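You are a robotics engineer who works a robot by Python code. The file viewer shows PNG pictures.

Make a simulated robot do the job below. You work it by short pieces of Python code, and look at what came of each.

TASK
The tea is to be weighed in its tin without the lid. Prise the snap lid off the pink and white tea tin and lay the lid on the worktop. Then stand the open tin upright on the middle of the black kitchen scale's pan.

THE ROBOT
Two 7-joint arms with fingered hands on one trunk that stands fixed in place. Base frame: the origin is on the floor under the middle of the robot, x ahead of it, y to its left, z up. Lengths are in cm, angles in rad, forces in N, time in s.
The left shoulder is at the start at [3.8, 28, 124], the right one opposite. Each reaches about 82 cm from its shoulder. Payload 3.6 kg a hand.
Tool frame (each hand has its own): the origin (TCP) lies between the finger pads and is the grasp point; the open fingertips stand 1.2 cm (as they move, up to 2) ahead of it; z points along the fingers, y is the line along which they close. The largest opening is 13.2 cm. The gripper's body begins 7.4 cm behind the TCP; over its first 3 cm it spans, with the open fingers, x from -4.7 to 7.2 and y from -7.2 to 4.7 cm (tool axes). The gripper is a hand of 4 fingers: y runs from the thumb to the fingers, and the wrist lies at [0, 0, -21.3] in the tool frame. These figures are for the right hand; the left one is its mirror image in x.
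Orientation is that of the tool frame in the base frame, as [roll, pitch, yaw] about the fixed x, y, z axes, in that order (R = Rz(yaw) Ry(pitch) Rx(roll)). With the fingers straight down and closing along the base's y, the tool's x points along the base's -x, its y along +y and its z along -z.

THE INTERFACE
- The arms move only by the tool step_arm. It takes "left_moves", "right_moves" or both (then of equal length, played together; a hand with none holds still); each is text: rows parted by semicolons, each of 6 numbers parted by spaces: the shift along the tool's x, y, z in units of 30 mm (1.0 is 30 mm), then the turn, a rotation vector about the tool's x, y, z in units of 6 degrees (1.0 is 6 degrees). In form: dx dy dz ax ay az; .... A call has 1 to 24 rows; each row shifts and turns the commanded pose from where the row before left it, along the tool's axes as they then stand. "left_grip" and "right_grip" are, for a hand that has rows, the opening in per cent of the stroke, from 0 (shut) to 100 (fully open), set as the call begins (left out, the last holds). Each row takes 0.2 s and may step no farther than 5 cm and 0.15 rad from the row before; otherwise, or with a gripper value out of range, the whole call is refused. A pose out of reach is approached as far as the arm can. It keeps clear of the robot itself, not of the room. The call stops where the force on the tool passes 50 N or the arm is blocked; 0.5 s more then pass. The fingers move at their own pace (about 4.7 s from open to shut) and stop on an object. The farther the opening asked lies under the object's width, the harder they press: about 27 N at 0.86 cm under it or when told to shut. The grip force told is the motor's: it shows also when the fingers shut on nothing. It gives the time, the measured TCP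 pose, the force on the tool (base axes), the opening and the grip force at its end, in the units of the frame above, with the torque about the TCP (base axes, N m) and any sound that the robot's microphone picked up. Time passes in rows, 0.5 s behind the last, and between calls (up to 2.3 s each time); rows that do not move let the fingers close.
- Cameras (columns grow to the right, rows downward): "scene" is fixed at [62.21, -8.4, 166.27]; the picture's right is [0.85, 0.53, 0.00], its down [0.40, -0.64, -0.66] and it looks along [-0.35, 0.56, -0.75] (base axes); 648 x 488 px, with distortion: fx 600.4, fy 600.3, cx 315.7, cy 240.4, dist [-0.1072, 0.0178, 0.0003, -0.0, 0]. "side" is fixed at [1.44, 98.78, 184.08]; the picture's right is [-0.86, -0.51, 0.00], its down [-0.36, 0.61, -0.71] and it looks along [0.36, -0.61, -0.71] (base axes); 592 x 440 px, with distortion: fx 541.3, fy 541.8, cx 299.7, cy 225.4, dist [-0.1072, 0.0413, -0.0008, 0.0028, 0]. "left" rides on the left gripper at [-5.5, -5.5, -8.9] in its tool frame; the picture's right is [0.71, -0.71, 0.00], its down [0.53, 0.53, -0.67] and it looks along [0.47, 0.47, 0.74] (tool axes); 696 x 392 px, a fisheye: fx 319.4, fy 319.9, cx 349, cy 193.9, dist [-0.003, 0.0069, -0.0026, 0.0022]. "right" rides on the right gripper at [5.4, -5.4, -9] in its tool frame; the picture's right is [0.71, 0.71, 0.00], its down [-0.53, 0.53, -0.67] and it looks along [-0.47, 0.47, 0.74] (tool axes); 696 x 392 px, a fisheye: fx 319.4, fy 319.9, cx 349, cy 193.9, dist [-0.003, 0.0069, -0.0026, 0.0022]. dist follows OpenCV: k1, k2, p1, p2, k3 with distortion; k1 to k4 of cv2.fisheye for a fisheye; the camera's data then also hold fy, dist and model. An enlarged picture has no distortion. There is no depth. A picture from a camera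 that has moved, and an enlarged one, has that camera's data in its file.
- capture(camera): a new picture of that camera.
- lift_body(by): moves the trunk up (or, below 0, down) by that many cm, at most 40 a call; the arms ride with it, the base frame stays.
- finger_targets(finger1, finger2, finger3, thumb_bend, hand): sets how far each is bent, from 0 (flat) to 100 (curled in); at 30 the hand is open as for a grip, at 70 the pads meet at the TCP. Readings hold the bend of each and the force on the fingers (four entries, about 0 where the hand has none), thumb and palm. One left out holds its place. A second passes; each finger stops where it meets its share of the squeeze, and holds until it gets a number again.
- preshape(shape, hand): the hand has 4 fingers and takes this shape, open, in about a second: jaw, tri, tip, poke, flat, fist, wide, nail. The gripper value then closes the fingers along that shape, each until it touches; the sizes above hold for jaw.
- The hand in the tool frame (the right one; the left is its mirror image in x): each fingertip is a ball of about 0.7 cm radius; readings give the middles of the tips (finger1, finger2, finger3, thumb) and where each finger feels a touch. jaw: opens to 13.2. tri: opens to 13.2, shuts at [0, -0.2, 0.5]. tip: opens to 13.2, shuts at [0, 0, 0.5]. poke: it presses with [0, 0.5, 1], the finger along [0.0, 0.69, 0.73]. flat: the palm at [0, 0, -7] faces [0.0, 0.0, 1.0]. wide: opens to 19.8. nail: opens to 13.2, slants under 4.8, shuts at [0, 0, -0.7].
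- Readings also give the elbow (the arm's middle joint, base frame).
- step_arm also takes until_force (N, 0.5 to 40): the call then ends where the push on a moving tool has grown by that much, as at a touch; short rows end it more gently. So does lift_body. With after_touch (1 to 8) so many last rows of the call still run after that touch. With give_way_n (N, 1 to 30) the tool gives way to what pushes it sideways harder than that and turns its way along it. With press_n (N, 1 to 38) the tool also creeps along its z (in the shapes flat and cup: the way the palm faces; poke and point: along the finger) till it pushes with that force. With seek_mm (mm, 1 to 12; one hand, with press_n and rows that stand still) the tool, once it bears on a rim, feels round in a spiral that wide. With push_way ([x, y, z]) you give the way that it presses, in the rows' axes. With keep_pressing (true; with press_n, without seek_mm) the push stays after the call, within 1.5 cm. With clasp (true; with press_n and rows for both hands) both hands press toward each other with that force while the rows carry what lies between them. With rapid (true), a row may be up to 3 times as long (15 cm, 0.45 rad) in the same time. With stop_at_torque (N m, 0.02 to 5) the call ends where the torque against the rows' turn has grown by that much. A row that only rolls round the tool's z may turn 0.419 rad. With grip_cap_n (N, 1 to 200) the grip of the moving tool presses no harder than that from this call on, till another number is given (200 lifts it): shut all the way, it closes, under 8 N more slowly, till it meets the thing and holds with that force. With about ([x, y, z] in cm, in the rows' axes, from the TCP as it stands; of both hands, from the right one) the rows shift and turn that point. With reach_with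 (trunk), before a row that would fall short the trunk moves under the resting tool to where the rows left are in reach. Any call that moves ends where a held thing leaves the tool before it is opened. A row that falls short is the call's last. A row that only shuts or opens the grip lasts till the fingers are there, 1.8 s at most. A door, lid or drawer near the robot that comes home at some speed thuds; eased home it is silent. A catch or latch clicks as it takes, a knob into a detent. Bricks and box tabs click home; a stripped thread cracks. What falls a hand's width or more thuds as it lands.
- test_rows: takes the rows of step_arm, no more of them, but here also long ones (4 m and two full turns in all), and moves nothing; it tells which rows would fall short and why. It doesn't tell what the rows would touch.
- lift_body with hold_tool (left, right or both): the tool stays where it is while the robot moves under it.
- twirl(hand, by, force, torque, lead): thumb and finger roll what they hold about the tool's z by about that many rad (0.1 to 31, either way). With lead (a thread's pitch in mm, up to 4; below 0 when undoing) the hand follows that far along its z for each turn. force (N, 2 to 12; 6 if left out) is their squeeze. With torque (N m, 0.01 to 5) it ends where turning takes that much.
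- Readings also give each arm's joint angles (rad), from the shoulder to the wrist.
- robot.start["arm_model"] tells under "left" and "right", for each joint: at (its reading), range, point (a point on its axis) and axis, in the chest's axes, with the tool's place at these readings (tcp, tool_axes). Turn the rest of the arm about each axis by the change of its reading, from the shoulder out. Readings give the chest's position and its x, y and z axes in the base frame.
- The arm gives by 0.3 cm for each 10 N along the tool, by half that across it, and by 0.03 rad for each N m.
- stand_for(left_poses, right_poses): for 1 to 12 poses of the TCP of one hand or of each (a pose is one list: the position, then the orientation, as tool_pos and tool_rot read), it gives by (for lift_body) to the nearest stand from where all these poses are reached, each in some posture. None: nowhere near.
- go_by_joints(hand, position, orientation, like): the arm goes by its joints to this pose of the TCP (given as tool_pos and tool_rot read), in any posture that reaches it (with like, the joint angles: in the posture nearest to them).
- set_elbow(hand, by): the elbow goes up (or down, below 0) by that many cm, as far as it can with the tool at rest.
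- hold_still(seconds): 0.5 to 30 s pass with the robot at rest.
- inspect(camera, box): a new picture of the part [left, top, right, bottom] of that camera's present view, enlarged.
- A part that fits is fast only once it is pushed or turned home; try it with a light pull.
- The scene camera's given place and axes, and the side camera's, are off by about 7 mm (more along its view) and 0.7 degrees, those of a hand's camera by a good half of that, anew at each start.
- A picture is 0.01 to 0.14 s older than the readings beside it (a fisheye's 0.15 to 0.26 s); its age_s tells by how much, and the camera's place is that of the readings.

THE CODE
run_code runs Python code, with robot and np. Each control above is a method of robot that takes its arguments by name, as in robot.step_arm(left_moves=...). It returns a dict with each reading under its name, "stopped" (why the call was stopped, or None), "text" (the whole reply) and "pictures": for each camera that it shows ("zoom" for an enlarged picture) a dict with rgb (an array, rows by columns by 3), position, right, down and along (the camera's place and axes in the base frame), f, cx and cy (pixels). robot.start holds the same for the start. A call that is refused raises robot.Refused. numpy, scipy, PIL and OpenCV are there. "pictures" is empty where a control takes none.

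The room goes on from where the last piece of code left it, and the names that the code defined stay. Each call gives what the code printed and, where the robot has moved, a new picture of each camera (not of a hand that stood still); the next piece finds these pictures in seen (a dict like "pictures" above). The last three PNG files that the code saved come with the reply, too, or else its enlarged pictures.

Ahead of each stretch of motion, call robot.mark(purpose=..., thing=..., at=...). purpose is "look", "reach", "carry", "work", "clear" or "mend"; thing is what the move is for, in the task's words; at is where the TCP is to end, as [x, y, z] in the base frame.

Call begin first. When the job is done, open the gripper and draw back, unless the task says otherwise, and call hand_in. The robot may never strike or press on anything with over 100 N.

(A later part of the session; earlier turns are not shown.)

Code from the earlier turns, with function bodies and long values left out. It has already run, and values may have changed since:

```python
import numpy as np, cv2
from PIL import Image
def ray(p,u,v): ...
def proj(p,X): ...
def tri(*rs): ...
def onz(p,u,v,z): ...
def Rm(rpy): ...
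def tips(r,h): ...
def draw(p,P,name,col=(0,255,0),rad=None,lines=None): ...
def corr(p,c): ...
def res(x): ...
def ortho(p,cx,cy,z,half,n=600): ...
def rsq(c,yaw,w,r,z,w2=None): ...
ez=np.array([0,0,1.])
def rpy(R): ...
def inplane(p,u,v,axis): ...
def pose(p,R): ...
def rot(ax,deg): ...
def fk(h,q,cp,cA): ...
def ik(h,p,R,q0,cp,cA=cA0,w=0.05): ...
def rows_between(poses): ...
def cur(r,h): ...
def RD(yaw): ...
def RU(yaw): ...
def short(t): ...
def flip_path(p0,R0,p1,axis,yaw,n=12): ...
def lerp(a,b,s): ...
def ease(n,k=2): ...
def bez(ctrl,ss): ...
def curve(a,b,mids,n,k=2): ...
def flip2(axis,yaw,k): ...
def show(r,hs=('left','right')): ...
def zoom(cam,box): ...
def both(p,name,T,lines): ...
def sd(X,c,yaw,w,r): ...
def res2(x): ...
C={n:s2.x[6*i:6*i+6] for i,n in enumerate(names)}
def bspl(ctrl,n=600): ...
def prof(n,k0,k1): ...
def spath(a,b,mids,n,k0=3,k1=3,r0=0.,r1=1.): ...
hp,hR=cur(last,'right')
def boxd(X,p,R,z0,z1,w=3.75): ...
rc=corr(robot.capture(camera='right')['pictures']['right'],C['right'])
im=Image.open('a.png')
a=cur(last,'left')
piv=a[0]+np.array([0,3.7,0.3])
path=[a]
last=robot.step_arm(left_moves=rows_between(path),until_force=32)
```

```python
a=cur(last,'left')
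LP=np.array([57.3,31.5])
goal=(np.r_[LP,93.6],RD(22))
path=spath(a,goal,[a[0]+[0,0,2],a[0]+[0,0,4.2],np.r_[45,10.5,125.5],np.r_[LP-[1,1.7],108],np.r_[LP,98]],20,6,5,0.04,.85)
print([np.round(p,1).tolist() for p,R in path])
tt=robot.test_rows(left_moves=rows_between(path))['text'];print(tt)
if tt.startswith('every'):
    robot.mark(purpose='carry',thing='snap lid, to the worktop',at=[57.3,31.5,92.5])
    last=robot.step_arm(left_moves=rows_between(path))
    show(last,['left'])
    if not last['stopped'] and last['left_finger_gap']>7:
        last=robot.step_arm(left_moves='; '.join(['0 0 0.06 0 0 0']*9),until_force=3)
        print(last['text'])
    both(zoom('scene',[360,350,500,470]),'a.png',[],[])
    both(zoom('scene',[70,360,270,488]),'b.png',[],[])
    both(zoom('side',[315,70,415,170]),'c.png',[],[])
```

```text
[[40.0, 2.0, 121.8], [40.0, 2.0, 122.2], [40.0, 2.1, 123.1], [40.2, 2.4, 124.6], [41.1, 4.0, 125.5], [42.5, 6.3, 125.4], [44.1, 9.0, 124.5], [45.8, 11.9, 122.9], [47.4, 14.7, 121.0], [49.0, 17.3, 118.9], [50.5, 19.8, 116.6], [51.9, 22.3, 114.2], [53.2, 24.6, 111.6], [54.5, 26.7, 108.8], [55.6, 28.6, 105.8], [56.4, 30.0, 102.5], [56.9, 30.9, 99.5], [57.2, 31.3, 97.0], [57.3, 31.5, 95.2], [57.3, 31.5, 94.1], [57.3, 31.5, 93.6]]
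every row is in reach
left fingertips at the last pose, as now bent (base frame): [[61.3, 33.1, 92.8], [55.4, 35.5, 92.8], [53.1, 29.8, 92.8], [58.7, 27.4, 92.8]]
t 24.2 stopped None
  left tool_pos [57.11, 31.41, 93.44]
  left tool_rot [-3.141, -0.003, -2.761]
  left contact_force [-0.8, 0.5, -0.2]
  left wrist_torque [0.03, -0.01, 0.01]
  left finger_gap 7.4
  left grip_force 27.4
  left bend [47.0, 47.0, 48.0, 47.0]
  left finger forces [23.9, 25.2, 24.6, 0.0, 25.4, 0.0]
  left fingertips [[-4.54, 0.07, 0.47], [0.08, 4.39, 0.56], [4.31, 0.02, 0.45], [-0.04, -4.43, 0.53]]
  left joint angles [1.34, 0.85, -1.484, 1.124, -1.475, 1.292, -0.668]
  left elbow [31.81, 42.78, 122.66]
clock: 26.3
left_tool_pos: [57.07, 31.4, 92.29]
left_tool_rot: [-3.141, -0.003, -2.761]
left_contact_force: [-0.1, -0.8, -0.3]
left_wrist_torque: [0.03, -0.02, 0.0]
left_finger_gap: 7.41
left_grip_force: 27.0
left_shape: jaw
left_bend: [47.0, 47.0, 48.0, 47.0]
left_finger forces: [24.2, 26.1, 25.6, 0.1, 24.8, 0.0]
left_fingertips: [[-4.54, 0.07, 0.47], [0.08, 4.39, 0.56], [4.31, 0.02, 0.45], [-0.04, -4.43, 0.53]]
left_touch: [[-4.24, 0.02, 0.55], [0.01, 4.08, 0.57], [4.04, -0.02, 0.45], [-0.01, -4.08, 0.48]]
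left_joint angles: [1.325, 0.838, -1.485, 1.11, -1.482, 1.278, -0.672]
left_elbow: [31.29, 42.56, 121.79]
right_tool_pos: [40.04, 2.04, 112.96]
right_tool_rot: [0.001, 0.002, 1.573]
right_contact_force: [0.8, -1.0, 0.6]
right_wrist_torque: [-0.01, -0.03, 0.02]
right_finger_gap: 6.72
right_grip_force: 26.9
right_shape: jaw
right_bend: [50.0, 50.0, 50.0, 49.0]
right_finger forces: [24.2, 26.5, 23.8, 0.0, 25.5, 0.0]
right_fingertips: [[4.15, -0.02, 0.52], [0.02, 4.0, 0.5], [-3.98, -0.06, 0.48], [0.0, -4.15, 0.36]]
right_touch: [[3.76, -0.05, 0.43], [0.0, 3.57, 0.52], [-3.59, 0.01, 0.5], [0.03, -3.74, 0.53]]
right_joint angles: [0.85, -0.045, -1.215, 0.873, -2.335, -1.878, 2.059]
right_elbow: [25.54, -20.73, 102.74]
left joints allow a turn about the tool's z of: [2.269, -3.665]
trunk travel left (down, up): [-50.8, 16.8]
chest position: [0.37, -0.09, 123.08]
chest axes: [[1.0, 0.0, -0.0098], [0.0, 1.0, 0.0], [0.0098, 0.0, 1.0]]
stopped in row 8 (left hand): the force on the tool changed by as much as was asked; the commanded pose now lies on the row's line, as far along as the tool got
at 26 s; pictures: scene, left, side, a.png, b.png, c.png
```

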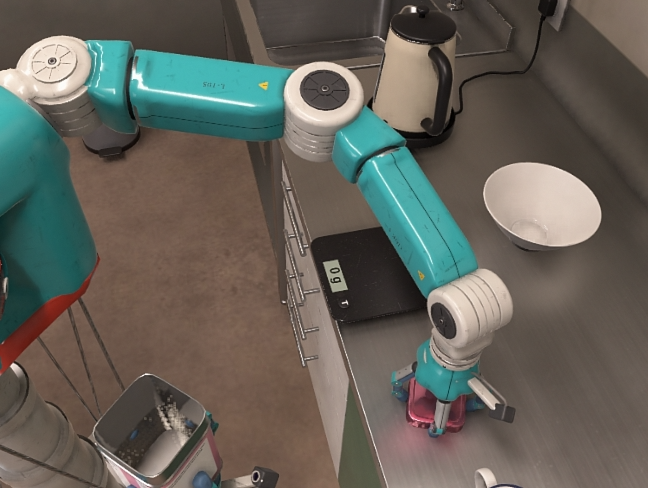

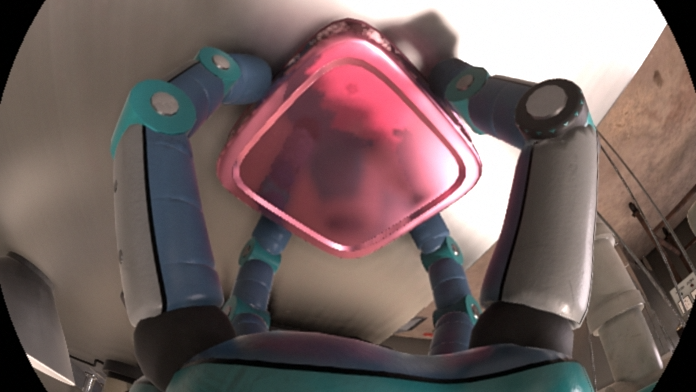

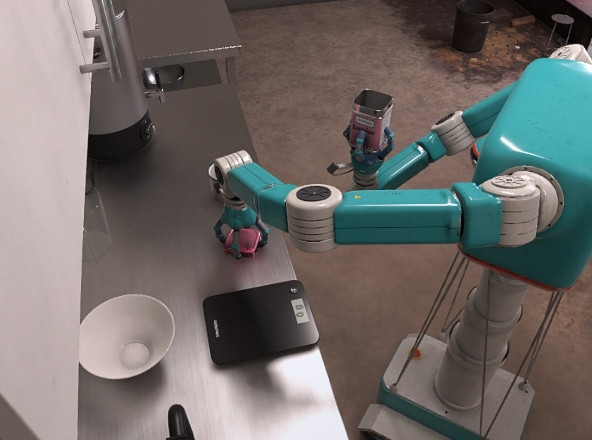

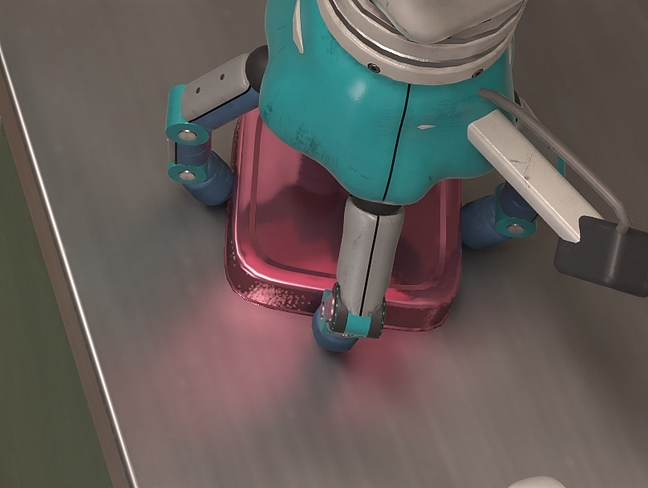

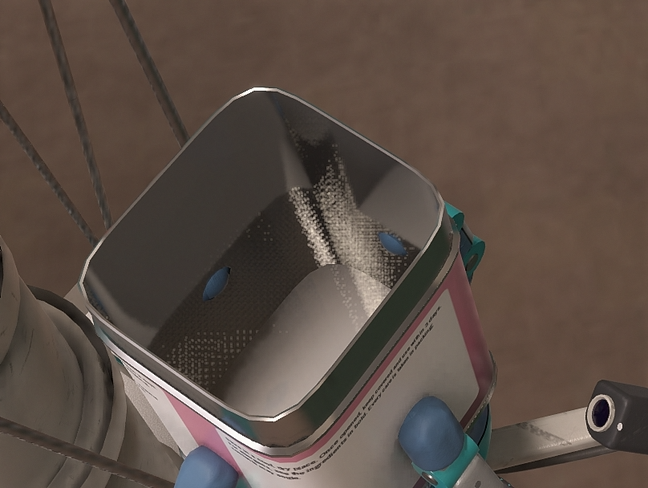

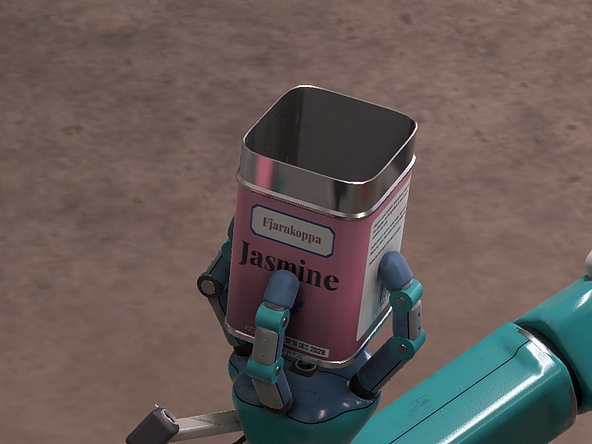

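```python
hc=np.array([40.04,2.1])
ln=[rsq(hc,0.002,7.2,1.4,120.55),rsq(hc,0.002,7.4,1.5,109.2)]
both(zoom('scene',[70,360,270,488]),'b.png',tips(last,'right'),ln)
both(zoom('side',[315,70,415,170]),'c.png',tips(last,'right'),ln)
rc=corr(robot.capture(camera='right')['pictures']['right'],C['right'])
both(rc,'a.png',tips(last,'right'),[rsq(hc,0.002,7.4,1.5,109.2),rsq(hc,0.002,7.4,1.5,118.9)])
a=cur(last,'left')
goal=(np.r_[hc,117.7],RD(0.1))
path=spath(a,goal,[a[0]+[0,0,4],a[0]+[-.6,-1,13],np.r_[47,13.5,123],np.r_[hc+[.3,.5],127],np.r_[hc,124],np.r_[hc,121]],21,3,7,0.1,.8)
path=[a]*3+path
tp=np.array([[5.9,0,.5],[0,5.9,.5],[-5.9,0,.5],[0,-5.9,.5]])
print([round(float(boxd(p+tp@R.T,np.r_[hc,0],np.eye(3),109,120.7)),1) for p,R in path])
tt=robot.test_rows(left_moves=rows_between(path))['text'];print(tt)
```

```text
[29.2, 29.2, 29.2, 29.2, 28.8, 27.8, 26.1, 23.8, 21.4, 19.1, 16.5, 13.8, 10.9, 7.9, 4.9, 2.2, 2.1, 3.3, 3.9, 2.9, 1.5, 1.3, 1.3, 1.3, 1.3]
every row is in reach
left fingertips at the last pose, as now bent (base frame): [[44.7, 2.1, 117.3], [40.2, 6.5, 117.3], [35.9, 2.1, 117.3], [40.2, -2.3, 117.3]]
at 26 s; pictures: scene, side, b.png, c.png, a.png
```

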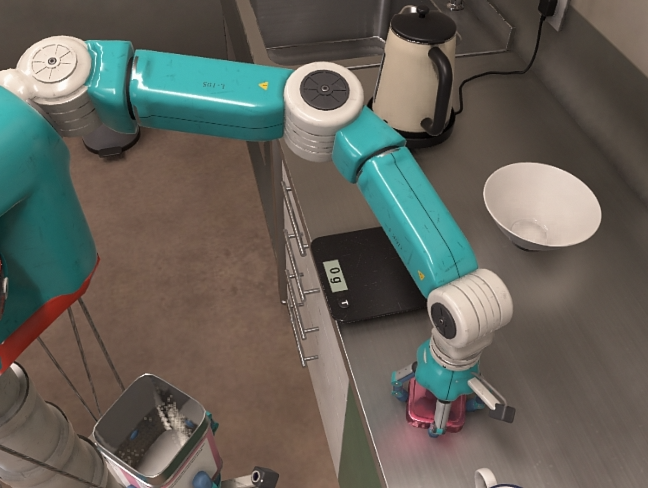

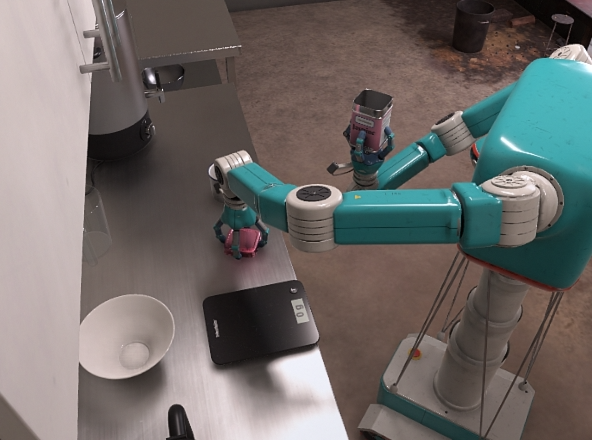

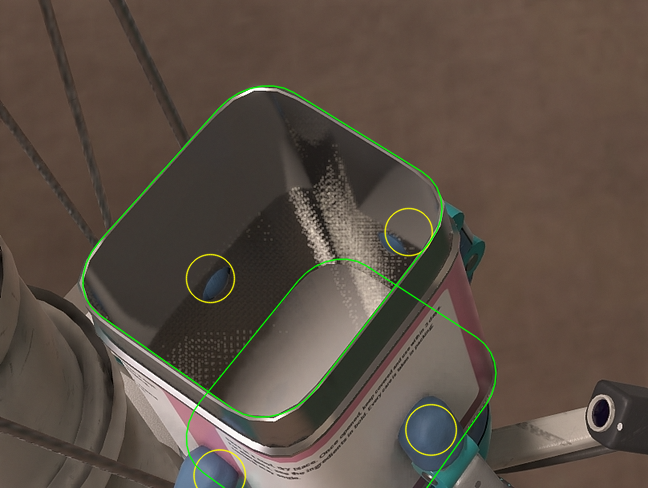

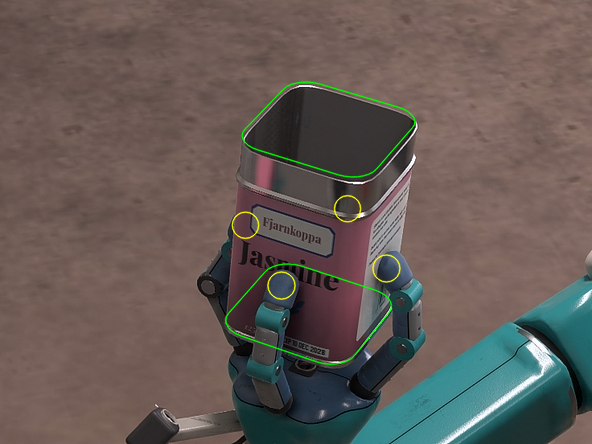

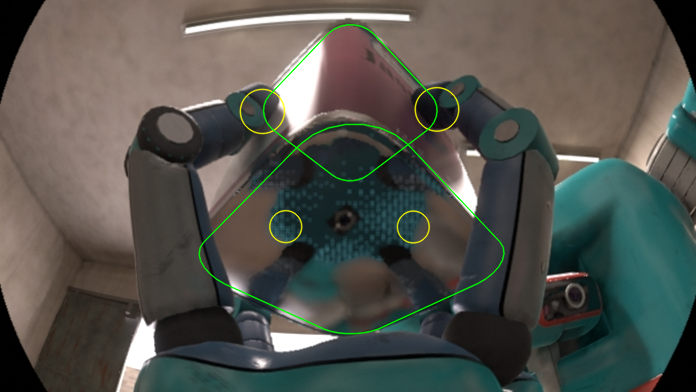

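```python
robot.mark(purpose='clear',thing='snap lid on the worktop',at=[float(v) for v in a[0]])
last=robot.step_arm(left_moves='0 0 0 0 0 0',left_grip=80)
show(last,['left'])
if last['left_finger_gap']>9 and not last['stopped']:
    a=cur(last,'left')
    path=spath(a,goal,[a[0]+[0,0,4],a[0]+[-.6,-1,13],np.r_[47,13.5,123],np.r_[hc+[.3,.5],127],np.r_[hc,124],np.r_[hc,121]],21,3,7,0.1,.8)
    robot.mark(purpose='reach',thing='open tea tin',at=[float(v) for v in goal[0]])
    last=robot.step_arm(left_moves=rows_between(path))
    show(last)
    both(zoom('scene',[360,350,500,470]),'a.png',[],[])
    lc=corr(robot.capture(camera='left')['pictures']['left'],C['left'])
    both(lc,'b.png',tips(last,'left'),[rsq(hc,0.002,7.2,1.4,120.5)])
```

```text
t 28.2 stopped None
  left tool_pos [57.06, 31.38, 92.26]
  left tool_rot [-3.141, -0.003, -2.761]
  left contact_force [-0.1, 0.0, -0.6]
  left wrist_torque [0.01, -0.02, -0.03]
  left finger_gap 10.35
  left grip_force 0.0
  left bend [38.0, 38.0, 38.0, 39.0]
  left finger forces [0.0, 0.0, 0.0, 0.0, 0.0, 0.0]
  left fingertips [[-5.88, -0.03, 0.46], [-0.03, 5.92, 0.5], [5.88, 0.03, 0.47], [-0.01, -5.99, 0.5]]
  left joint angles [1.325, 0.84, -1.485, 1.112, -1.482, 1.276, -0.672]
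  left elbow [31.29, 42.56, 121.79]
t 32.9 stopped None
  left tool_pos [40.14, 2.13, 117.91]
  left tool_rot [3.14, -0.005, -3.133]
  left contact_force [0.4, 0.2, 0.3]
  left wrist_torque [-0.01, 0.01, -0.03]
  left finger_gap 10.35
  left grip_force 0.1
  left bend [38.0, 38.0, 38.0, 39.0]
  left finger forces [0.0, 0.0, 0.0, 0.0, 0.1, 0.1]
  left fingertips [[-5.88, -0.03, 0.46], [-0.03, 5.92, 0.5], [5.88, 0.03, 0.47], [-0.01, -5.99, 0.5]]
  left joint angles [1.887, 0.581, -1.292, 1.593, -1.197, 1.62, -0.14]
  left elbow [32.95, 29.96, 136.74]
  right tool_pos [40.04, 2.07, 112.92]
  right tool_rot [0.001, 0.002, 1.573]
  right contact_force [-0.1, -0.5, -0.2]
  right wrist_torque [0.01, 0.03, -0.01]
  right finger_gap 6.74
  right grip_force 27.3
  right bend [50.0, 50.0, 50.0, 49.0]
  right finger forces [25.7, 26.3, 24.0, 0.0, 23.6, 0.0]
  right fingertips [[4.15, -0.02, 0.52], [0.02, 4.0, 0.5], [-3.98, -0.06, 0.48], [0.0, -4.15, 0.36]]
  right joint angles [0.85, -0.045, -1.215, 0.874, -2.335, -1.876, 2.058]
  right elbow [25.54, -20.73, 102.74]
at 33 s; pictures: scene, left, side, a.png, b.png
```

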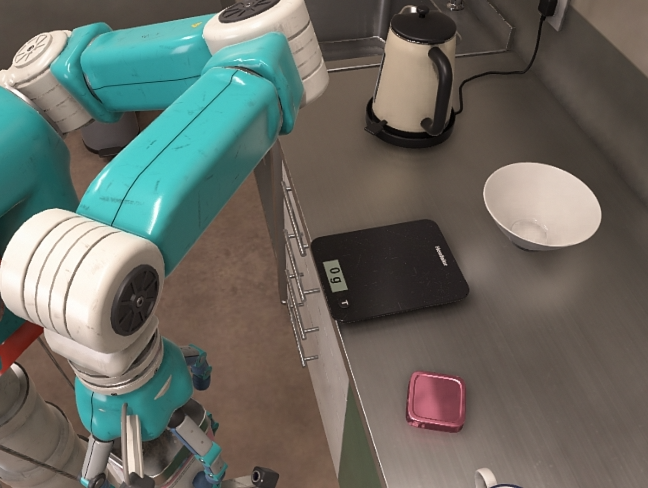

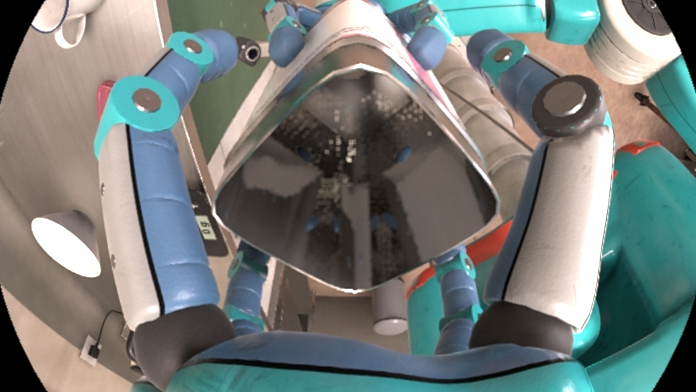

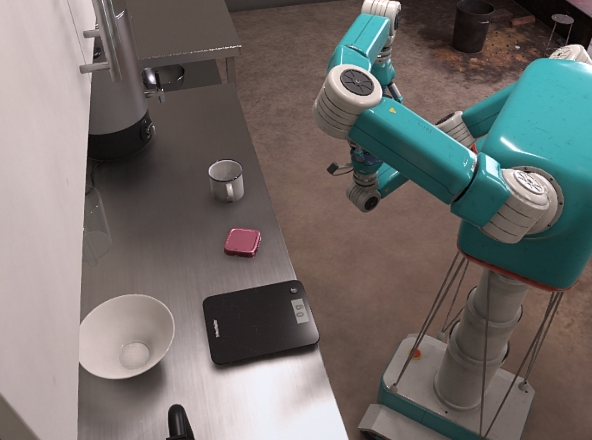

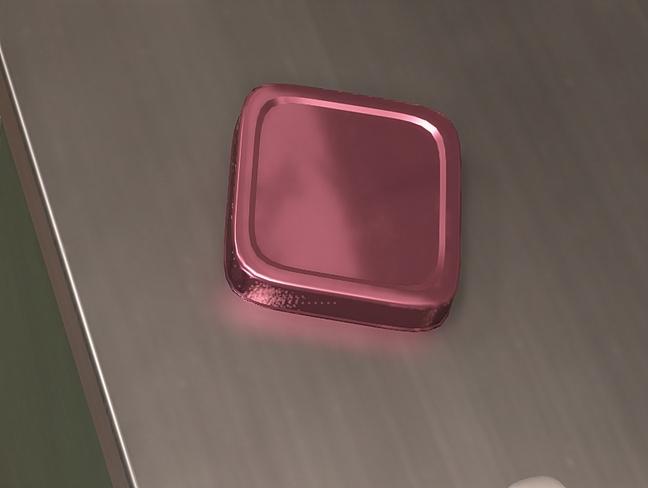

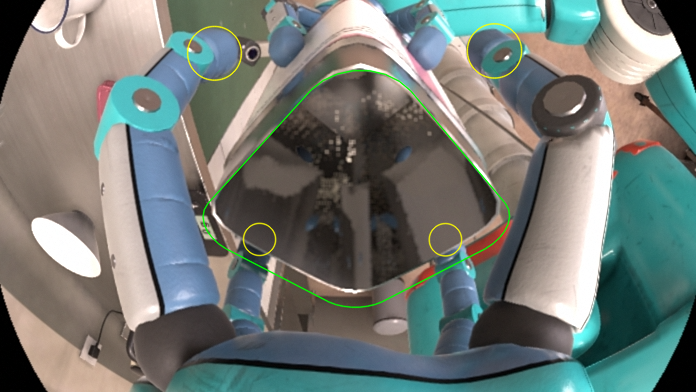

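```python
last=robot.step_arm(left_moves='0 0 0 0 0 0',left_grip=0,grip_cap_n=12)
show(last,['left']);print(last.get('left_touch'))
ff=np.array(last['left_finger forces'])[[0,1,2,4]]
if ff.min()>6 and 6.5<last['left_finger_gap']<7.6:
    robot.mark(purpose='clear',thing='open tea tin (the holding hand lets go)',at=[float(v) for v in last['right_tool_pos']])
    last=robot.step_arm(right_moves='0 0 0 0 0 0',right_grip=80)
    show(last);print(last.get('left_mean force'))
    rc=corr(robot.capture(camera='right')['pictures']['right'],C['right'])
    both(rc,'a.png',[],[rsq(hc,0.002,7.4,1.5,109.2),rsq(hc,0.002,7.4,1.5,118.9)])
# scale outline
sc=np.array([41.05,48.05]);sy=np.radians(44.6)
ln=[rsq(sc,sy,22.0,1.8,92.7,16.4)]
both(zoom('scene',[295,200,485,340]),'b.png',[np.r_[sc,92.7]],ln)
both(zoom('side',[190,265,335,375]),'c.png',[np.r_[sc,92.7]],ln)
```

```text
t 35.4 stopped None
  left tool_pos [40.14, 2.13, 117.91]
  left tool_rot [3.14, -0.005, -3.133]
  left contact_force [-0.6, 0.2, -0.1]
  left wrist_torque [-0.04, -0.03, -0.01]
  left finger_gap 6.89
  left grip_force 11.7
  left bend [50.0, 50.0, 49.0, 48.0]
  left finger forces [10.4, 10.5, 10.7, 0.0, 9.5, 0.0]
  left fingertips [[-3.99, -0.01, 0.54], [0.02, 3.96, 0.47], [4.25, -0.02, 0.53], [0.02, -4.2, 0.59]]
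  left joint angles [1.887, 0.581, -1.292, 1.593, -1.197, 1.62, -0.14]
  left elbow [32.95, 29.96, 136.74]
[[-3.57, 0.04, 0.47], [0.03, 3.58, 0.47], [3.84, -0.01, 0.5], [-0.03, -3.75, 0.5]]
t 37.0 stopped None
  left tool_pos [40.14, 2.13, 117.86]
  left tool_rot [3.14, -0.005, -3.133]
  left contact_force [-0.2, 0.0, 0.4]
  left wrist_torque [0.02, -0.01, 0.02]
  left finger_gap 6.88
  left grip_force 11.8
  left bend [50.0, 50.0, 49.0, 48.0]
  left finger forces [10.3, 10.3, 10.5, 0.0, 9.6, 0.0]
  left fingertips [[-3.99, -0.01, 0.54], [0.02, 3.96, 0.47], [4.25, -0.02, 0.53], [0.02, -4.2, 0.59]]
  left joint angles [1.887, 0.581, -1.293, 1.593, -1.199, 1.618, -0.14]
  left elbow [32.95, 29.96, 136.74]
  right tool_pos [40.07, 2.05, 112.95]
  right tool_rot [0.001, 0.002, 1.573]
  right contact_force [0.3, -0.3, -1.0]
  right wrist_torque [-0.01, 0.01, 0.0]
  right finger_gap 10.41
  right grip_force 0.1
  right bend [38.0, 38.0, 38.0, 39.0]
  right finger forces [0.0, 0.1, 0.0, 0.0, 0.0, 0.1]
  right fingertips [[5.9, -0.03, 0.45], [0.0, 5.88, 0.51], [-5.87, -0.03, 0.43], [0.01, -5.98, 0.53]]
  right joint angles [0.85, -0.045, -1.213, 0.876, -2.335, -1.876, 2.058]
  right elbow [25.72, -20.5, 102.44]
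[0.03, -0.1, 0.19]
at 37 s; pictures: scene, right, left, side, a.png, b.png, c.png
```

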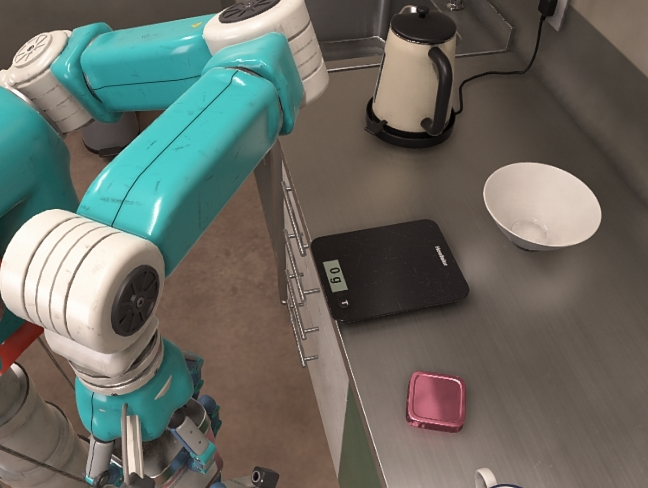

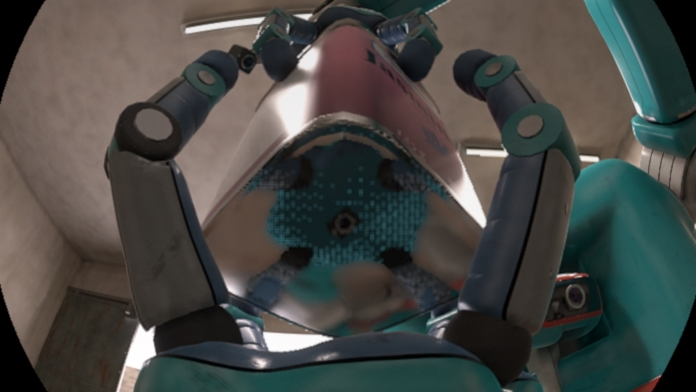

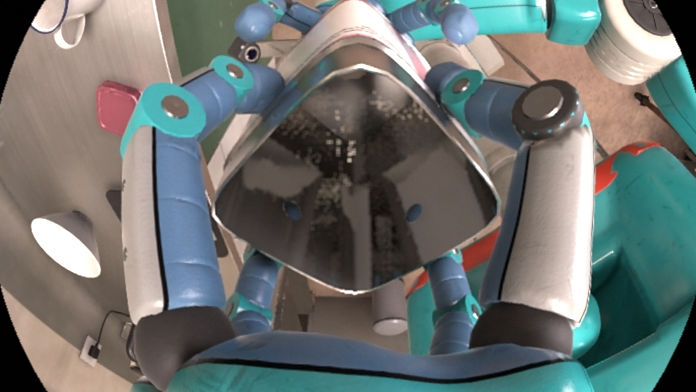

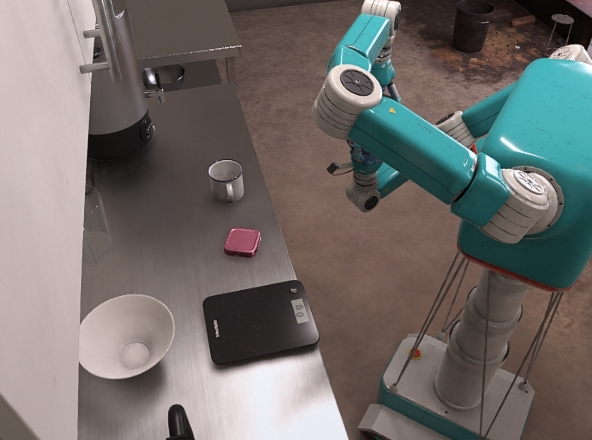

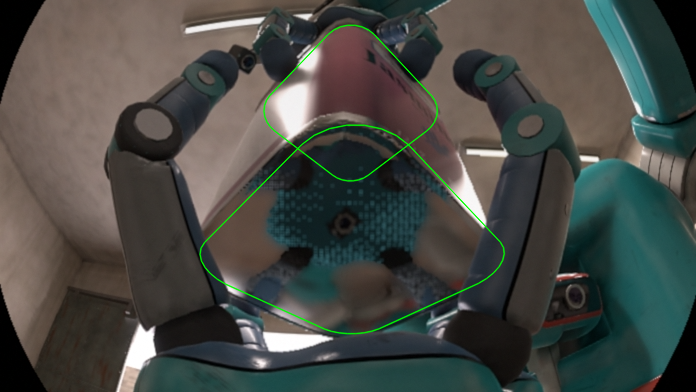

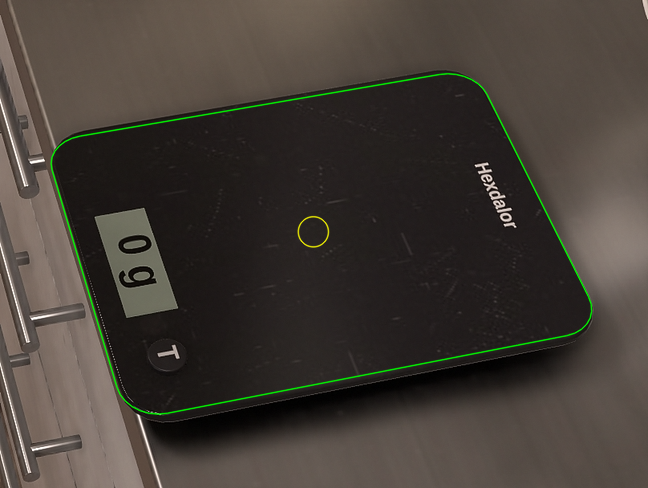

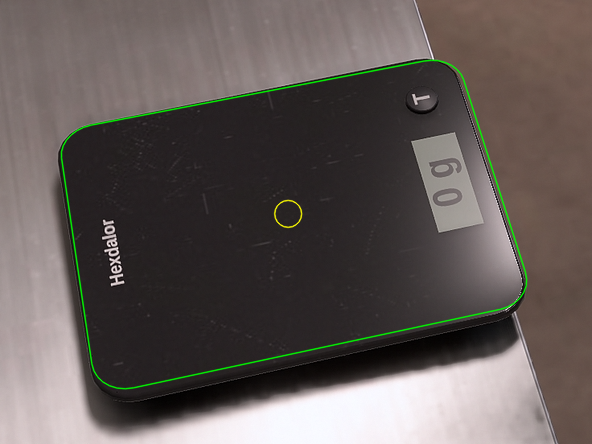

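```python
a=cur(last,'left')
Rs=RD(44.6);SP=np.array([41.6,48.7])
gp=np.r_[SP,102.4]-Rs@np.array([.13,-.12,0])
goal=(gp,Rs)
path=spath(a,goal,[a[0]+[0,0,3],a[0]+[0,0,6],a[0]+[0,1,8.5],np.r_[40.5,14,126],np.r_[41.2,34,117],np.r_[gp[:2]-[0,1],109],np.r_[gp[:2],105]],24,6,6,0.17,.9)
TRr=tips(last,'right')
cl=[round(float(boxd(TRr,p,R,-2.7,8.75)),1) for p,R in path];print(cl)
tt=robot.test_rows(left_moves=rows_between(path))['text'];print(tt)
if min(cl)>1.0 and tt.startswith('every'):
    robot.mark(purpose='carry',thing="open tea tin, to the middle of the scale's pan",at=[float(gp[0]),float(gp[1]),101.3])
    last=robot.step_arm(left_moves=rows_between(path))
    show(last,['left'])
    p,R=cur(last,'left');cb=p+R@np.array([.13,-.12,8.65]);print(cb)
    ln=[rsq(cb[:2],sy,7.4,1.5,cb[2])]
    both(zoom('scene',[295,170,485,330]),'b.png',[],ln)
    both(zoom('side',[190,255,335,375]),'c.png',[],ln)
```

```text
[1.3, 1.3, 1.3, 1.3, 1.2, 2.3, 3.1, 3.0, 2.5, 3.9, 6.5, 9.3, 12.1, 15.1, 18.0, 21.0, 24.0, 27.0, 29.9, 32.3, 34.0, 35.0, 35.5, 35.7, 35.8]
every row is in reach
left fingertips at the last pose, as now bent (base frame): [[44.8, 51.6, 101.8], [39.1, 51.7, 101.8], [38.9, 45.9, 101.8], [44.9, 45.8, 101.9]]
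t 42.3 stopped None
  left tool_pos [41.77, 48.89, 102.33]
  left tool_rot [-3.136, 0.002, -2.372]
  left contact_force [-0.4, -1.7, -2.2]
  left wrist_torque [-0.01, 0.0, -0.03]
  left finger_gap 6.88
  left grip_force 12.0
  left bend [50.0, 50.0, 49.0, 48.0]
  left finger forces [10.1, 10.8, 10.6, 0.0, 9.8, 0.0]
  left fingertips [[-3.99, -0.01, 0.54], [0.02, 3.96, 0.47], [4.25, -0.02, 0.53], [0.02, -4.2, 0.59]]
  left joint angles [1.286, 1.614, -1.438, 1.751, -1.391, 1.309, -0.414]
  left elbow [14.85, 56.79, 130.54]
[41.81 48.69 93.68]
at 42 s; pictures: scene, left, side, b.png, c.png
```

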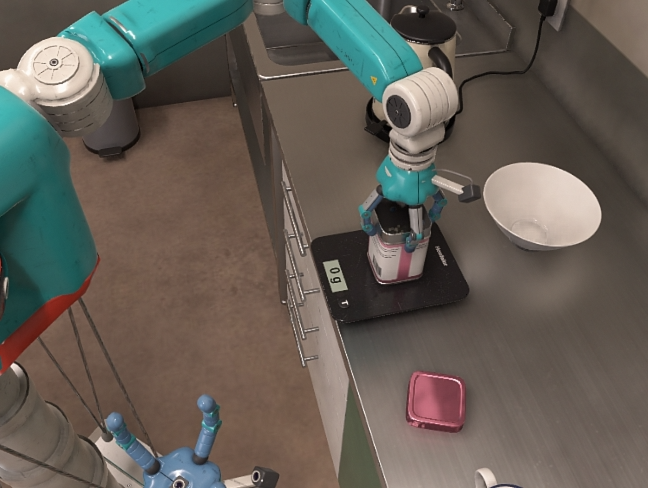

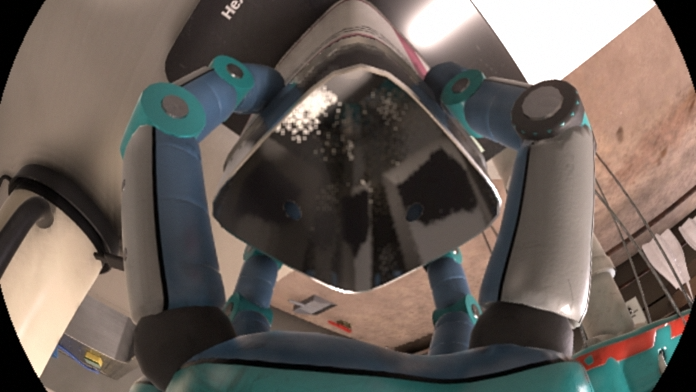

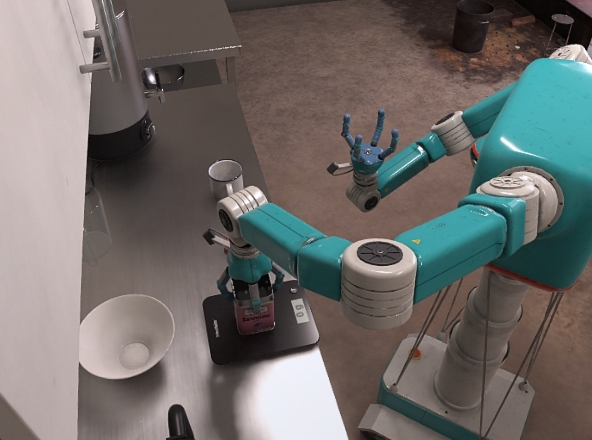

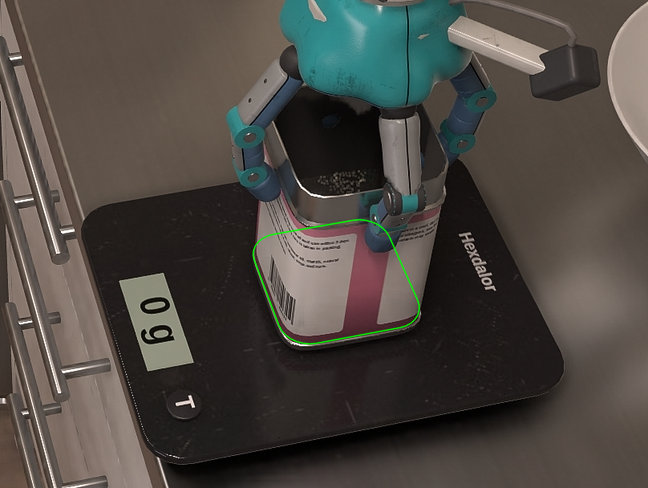

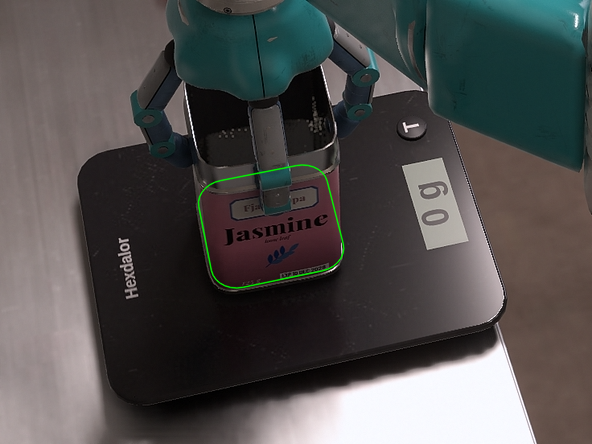

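```python
a=cur(last,'left')
path=[a]+[(a[0]+np.array([-.3,-.08,0])*min(1,i/3)-.16*i*ez,lerp(a,(a[0],Rs),min(1,i/3))[1]) for i in range(1,11)]
last=robot.step_arm(left_moves=rows_between(path),until_force=3)
show(last,['left'])
both(zoom('scene',[295,170,485,330]),'b.png',[],[])
both(zoom('side',[190,255,335,375]),'c.png',[],[])
```

```text
t 43.9 stopped stopped in row 6 (left hand): the force on the tool changed by as much as was asked; the commanded pose now lies on the row's line, as far along as the tool got
  left tool_pos [41.71, 48.8, 101.81]
  left tool_rot [3.138, -0.005, -2.361]
  left contact_force [0.3, 0.5, -0.9]
  left wrist_torque [-0.03, 0.03, 0.02]
  left finger_gap 6.88
  left grip_force 11.8
  left bend [50.0, 50.0, 49.0, 48.0]
  left finger forces [10.1, 11.3, 10.8, 0.1, 10.0, 0.0]
  left fingertips [[-3.99, -0.01, 0.54], [0.02, 3.96, 0.47], [4.25, -0.02, 0.53], [0.02, -4.2, 0.59]]
  left joint angles [1.279, 1.609, -1.442, 1.751, -1.395, 1.311, -0.4]
  left elbow [14.69, 56.56, 130.4]
at 44 s; pictures: scene, left, side, b.png, c.png
```

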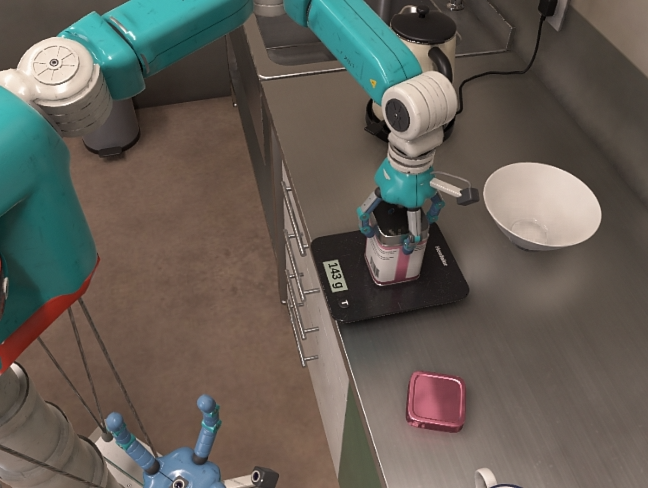

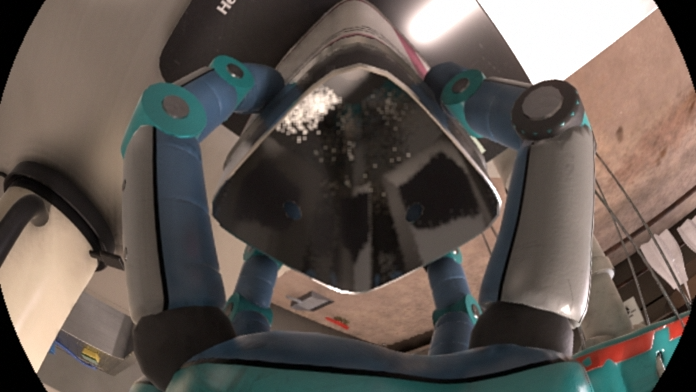

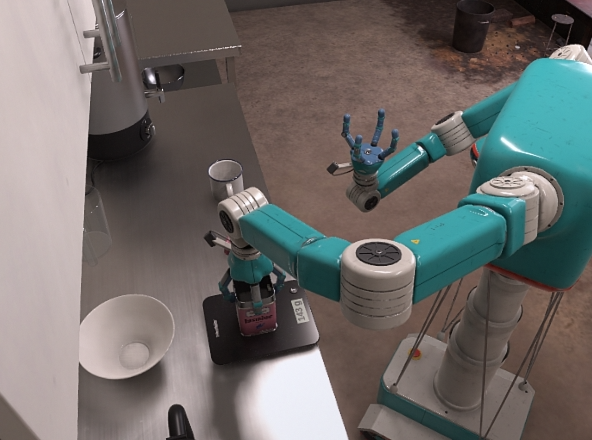

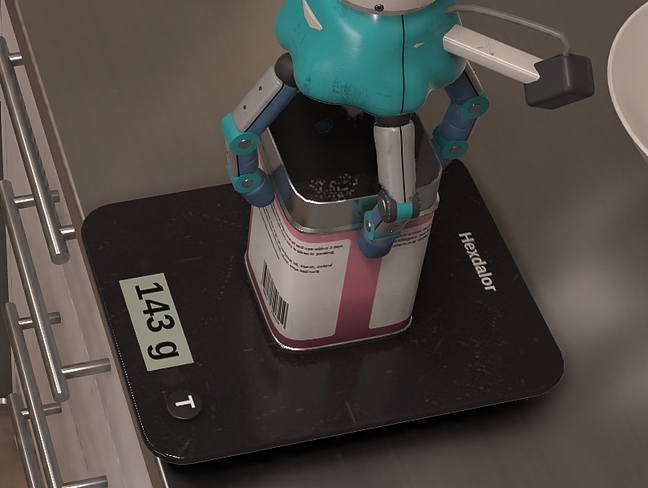

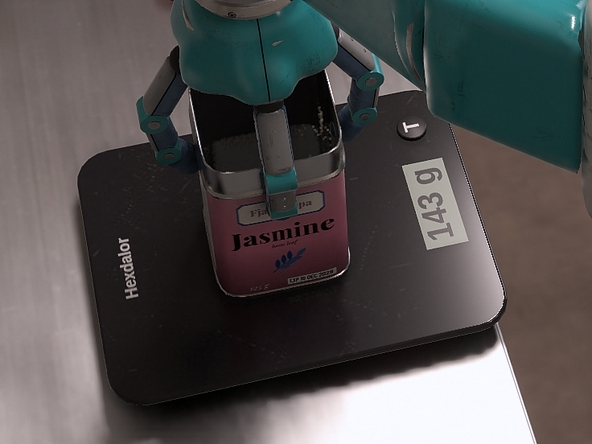

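```python
a=cur(last,'left')
goal=(a[0]+np.array([-4.5,-4.5,17.]),a[1])
robot.mark(purpose='clear',thing='open tea tin on the scale',at=[float(v) for v in goal[0]])
path=[a]*4+spath(a,goal,[a[0]+[0,0,4],a[0]+[0,0,9],a[0]+[-.5,-.5,13]],11,4,3)
last=robot.step_arm(left_moves=rows_between(path),left_grip=100)
show(last)
ps=zoom('scene',[295,170,485,330]);pd=zoom('side',[190,255,335,375])
ln=[rsq(np.array([41.6,48.65]),sy,7.4,1.5,92.85),rsq(np.array([41.6,48.65]),sy,7.2,1.4,104.3),rsq(np.array([41.1,48.2]),sy,22.0,1.8,92.75,16.6)]
both(ps,'b.png',[],ln);both(pd,'c.png',[],ln)
```

```text
t 48.7 stopped None
  left tool_pos [37.08, 44.17, 119.11]
  left tool_rot [3.138, -0.003, -2.361]
  left contact_force [-0.5, -0.4, -0.4]
  left wrist_torque [0.01, 0.0, 0.0]
  left finger_gap 13.24
  left grip_force 0.1
  left bend [30.0, 30.0, 30.0, 30.0]
  left finger forces [0.0, 0.0, 0.1, 0.0, 0.0, 0.1]
  left fingertips [[-7.27, -0.06, 0.62], [-0.03, 7.26, 0.59], [7.33, 0.0, 0.55], [-0.05, -7.26, 0.48]]
  left joint angles [1.552, 1.724, -1.215, 1.888, -1.199, 1.74, -0.244]
  left elbow [11.55, 56.59, 134.58]
  right tool_pos [40.03, 2.06, 112.97]
  right tool_rot [0.001, 0.002, 1.573]
  right contact_force [0.6, -0.8, 0.0]
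  right wrist_torque [-0.01, 0.0, -0.02]
  right finger_gap 10.41
  right grip_force 0.1
  right bend [38.0, 38.0, 38.0, 39.0]
  right finger forces [0.0, 0.0, 0.0, 0.0, 0.0, 0.0]
  right fingertips [[5.9, -0.03, 0.45], [0.0, 5.88, 0.51], [-5.87, -0.03, 0.43], [0.01, -5.98, 0.53]]
  right joint angles [0.85, -0.045, -1.213, 0.874, -2.335, -1.876, 2.059]
  right elbow [25.38, -20.66, 102.55]
at 49 s; pictures: scene, left, side, b.png, c.png
```

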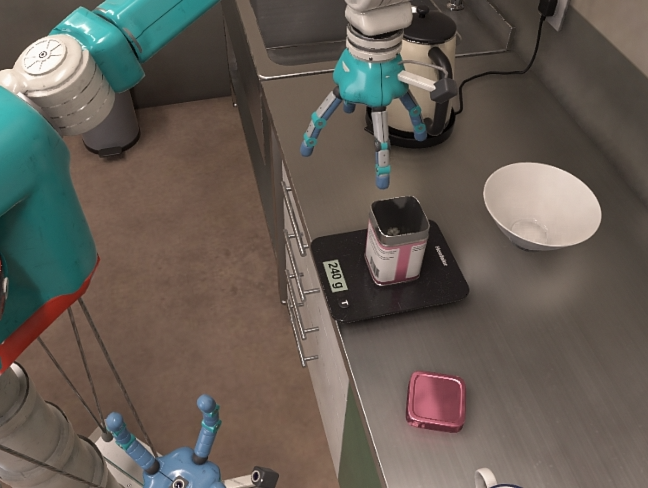

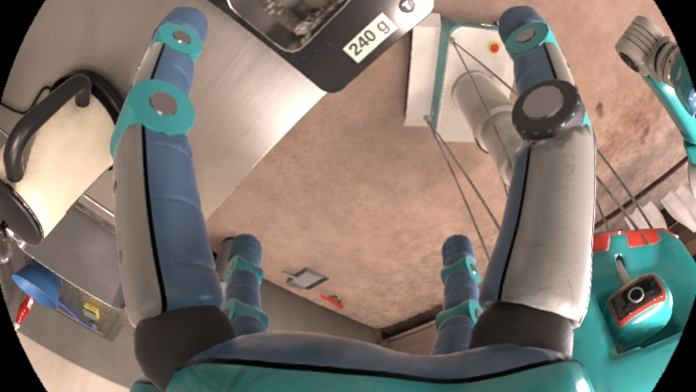

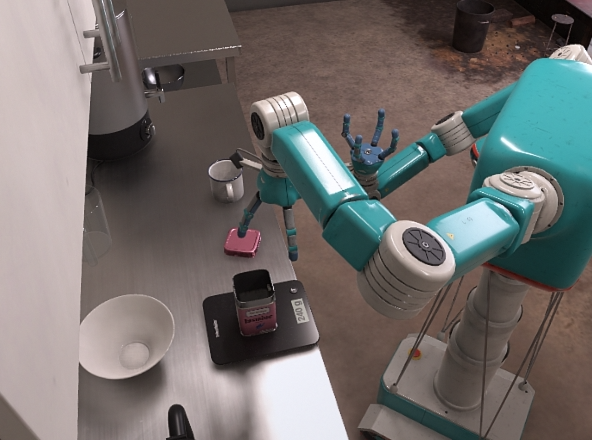

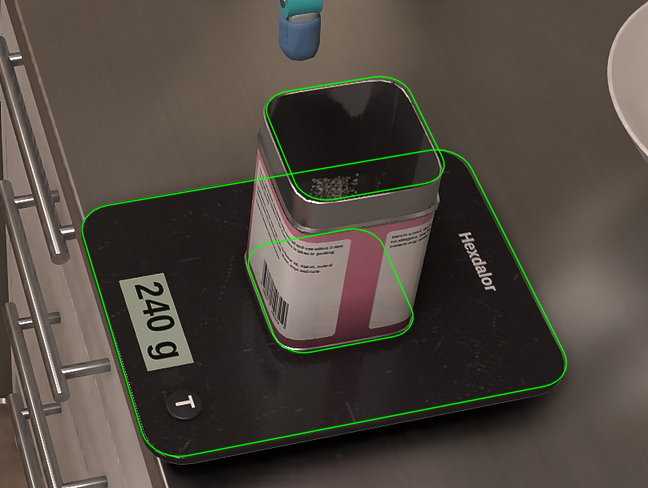

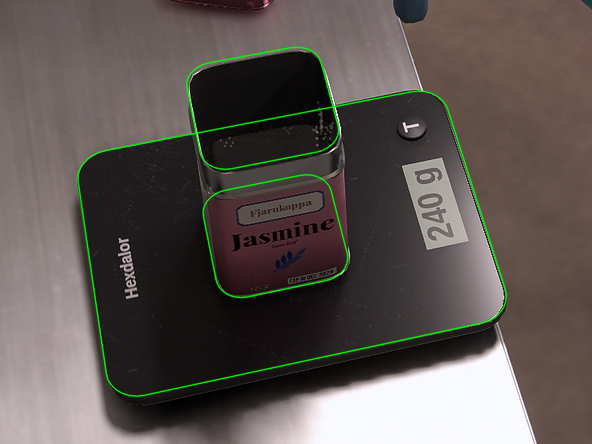

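Request:
hand_in()

```text
Handed in.
```

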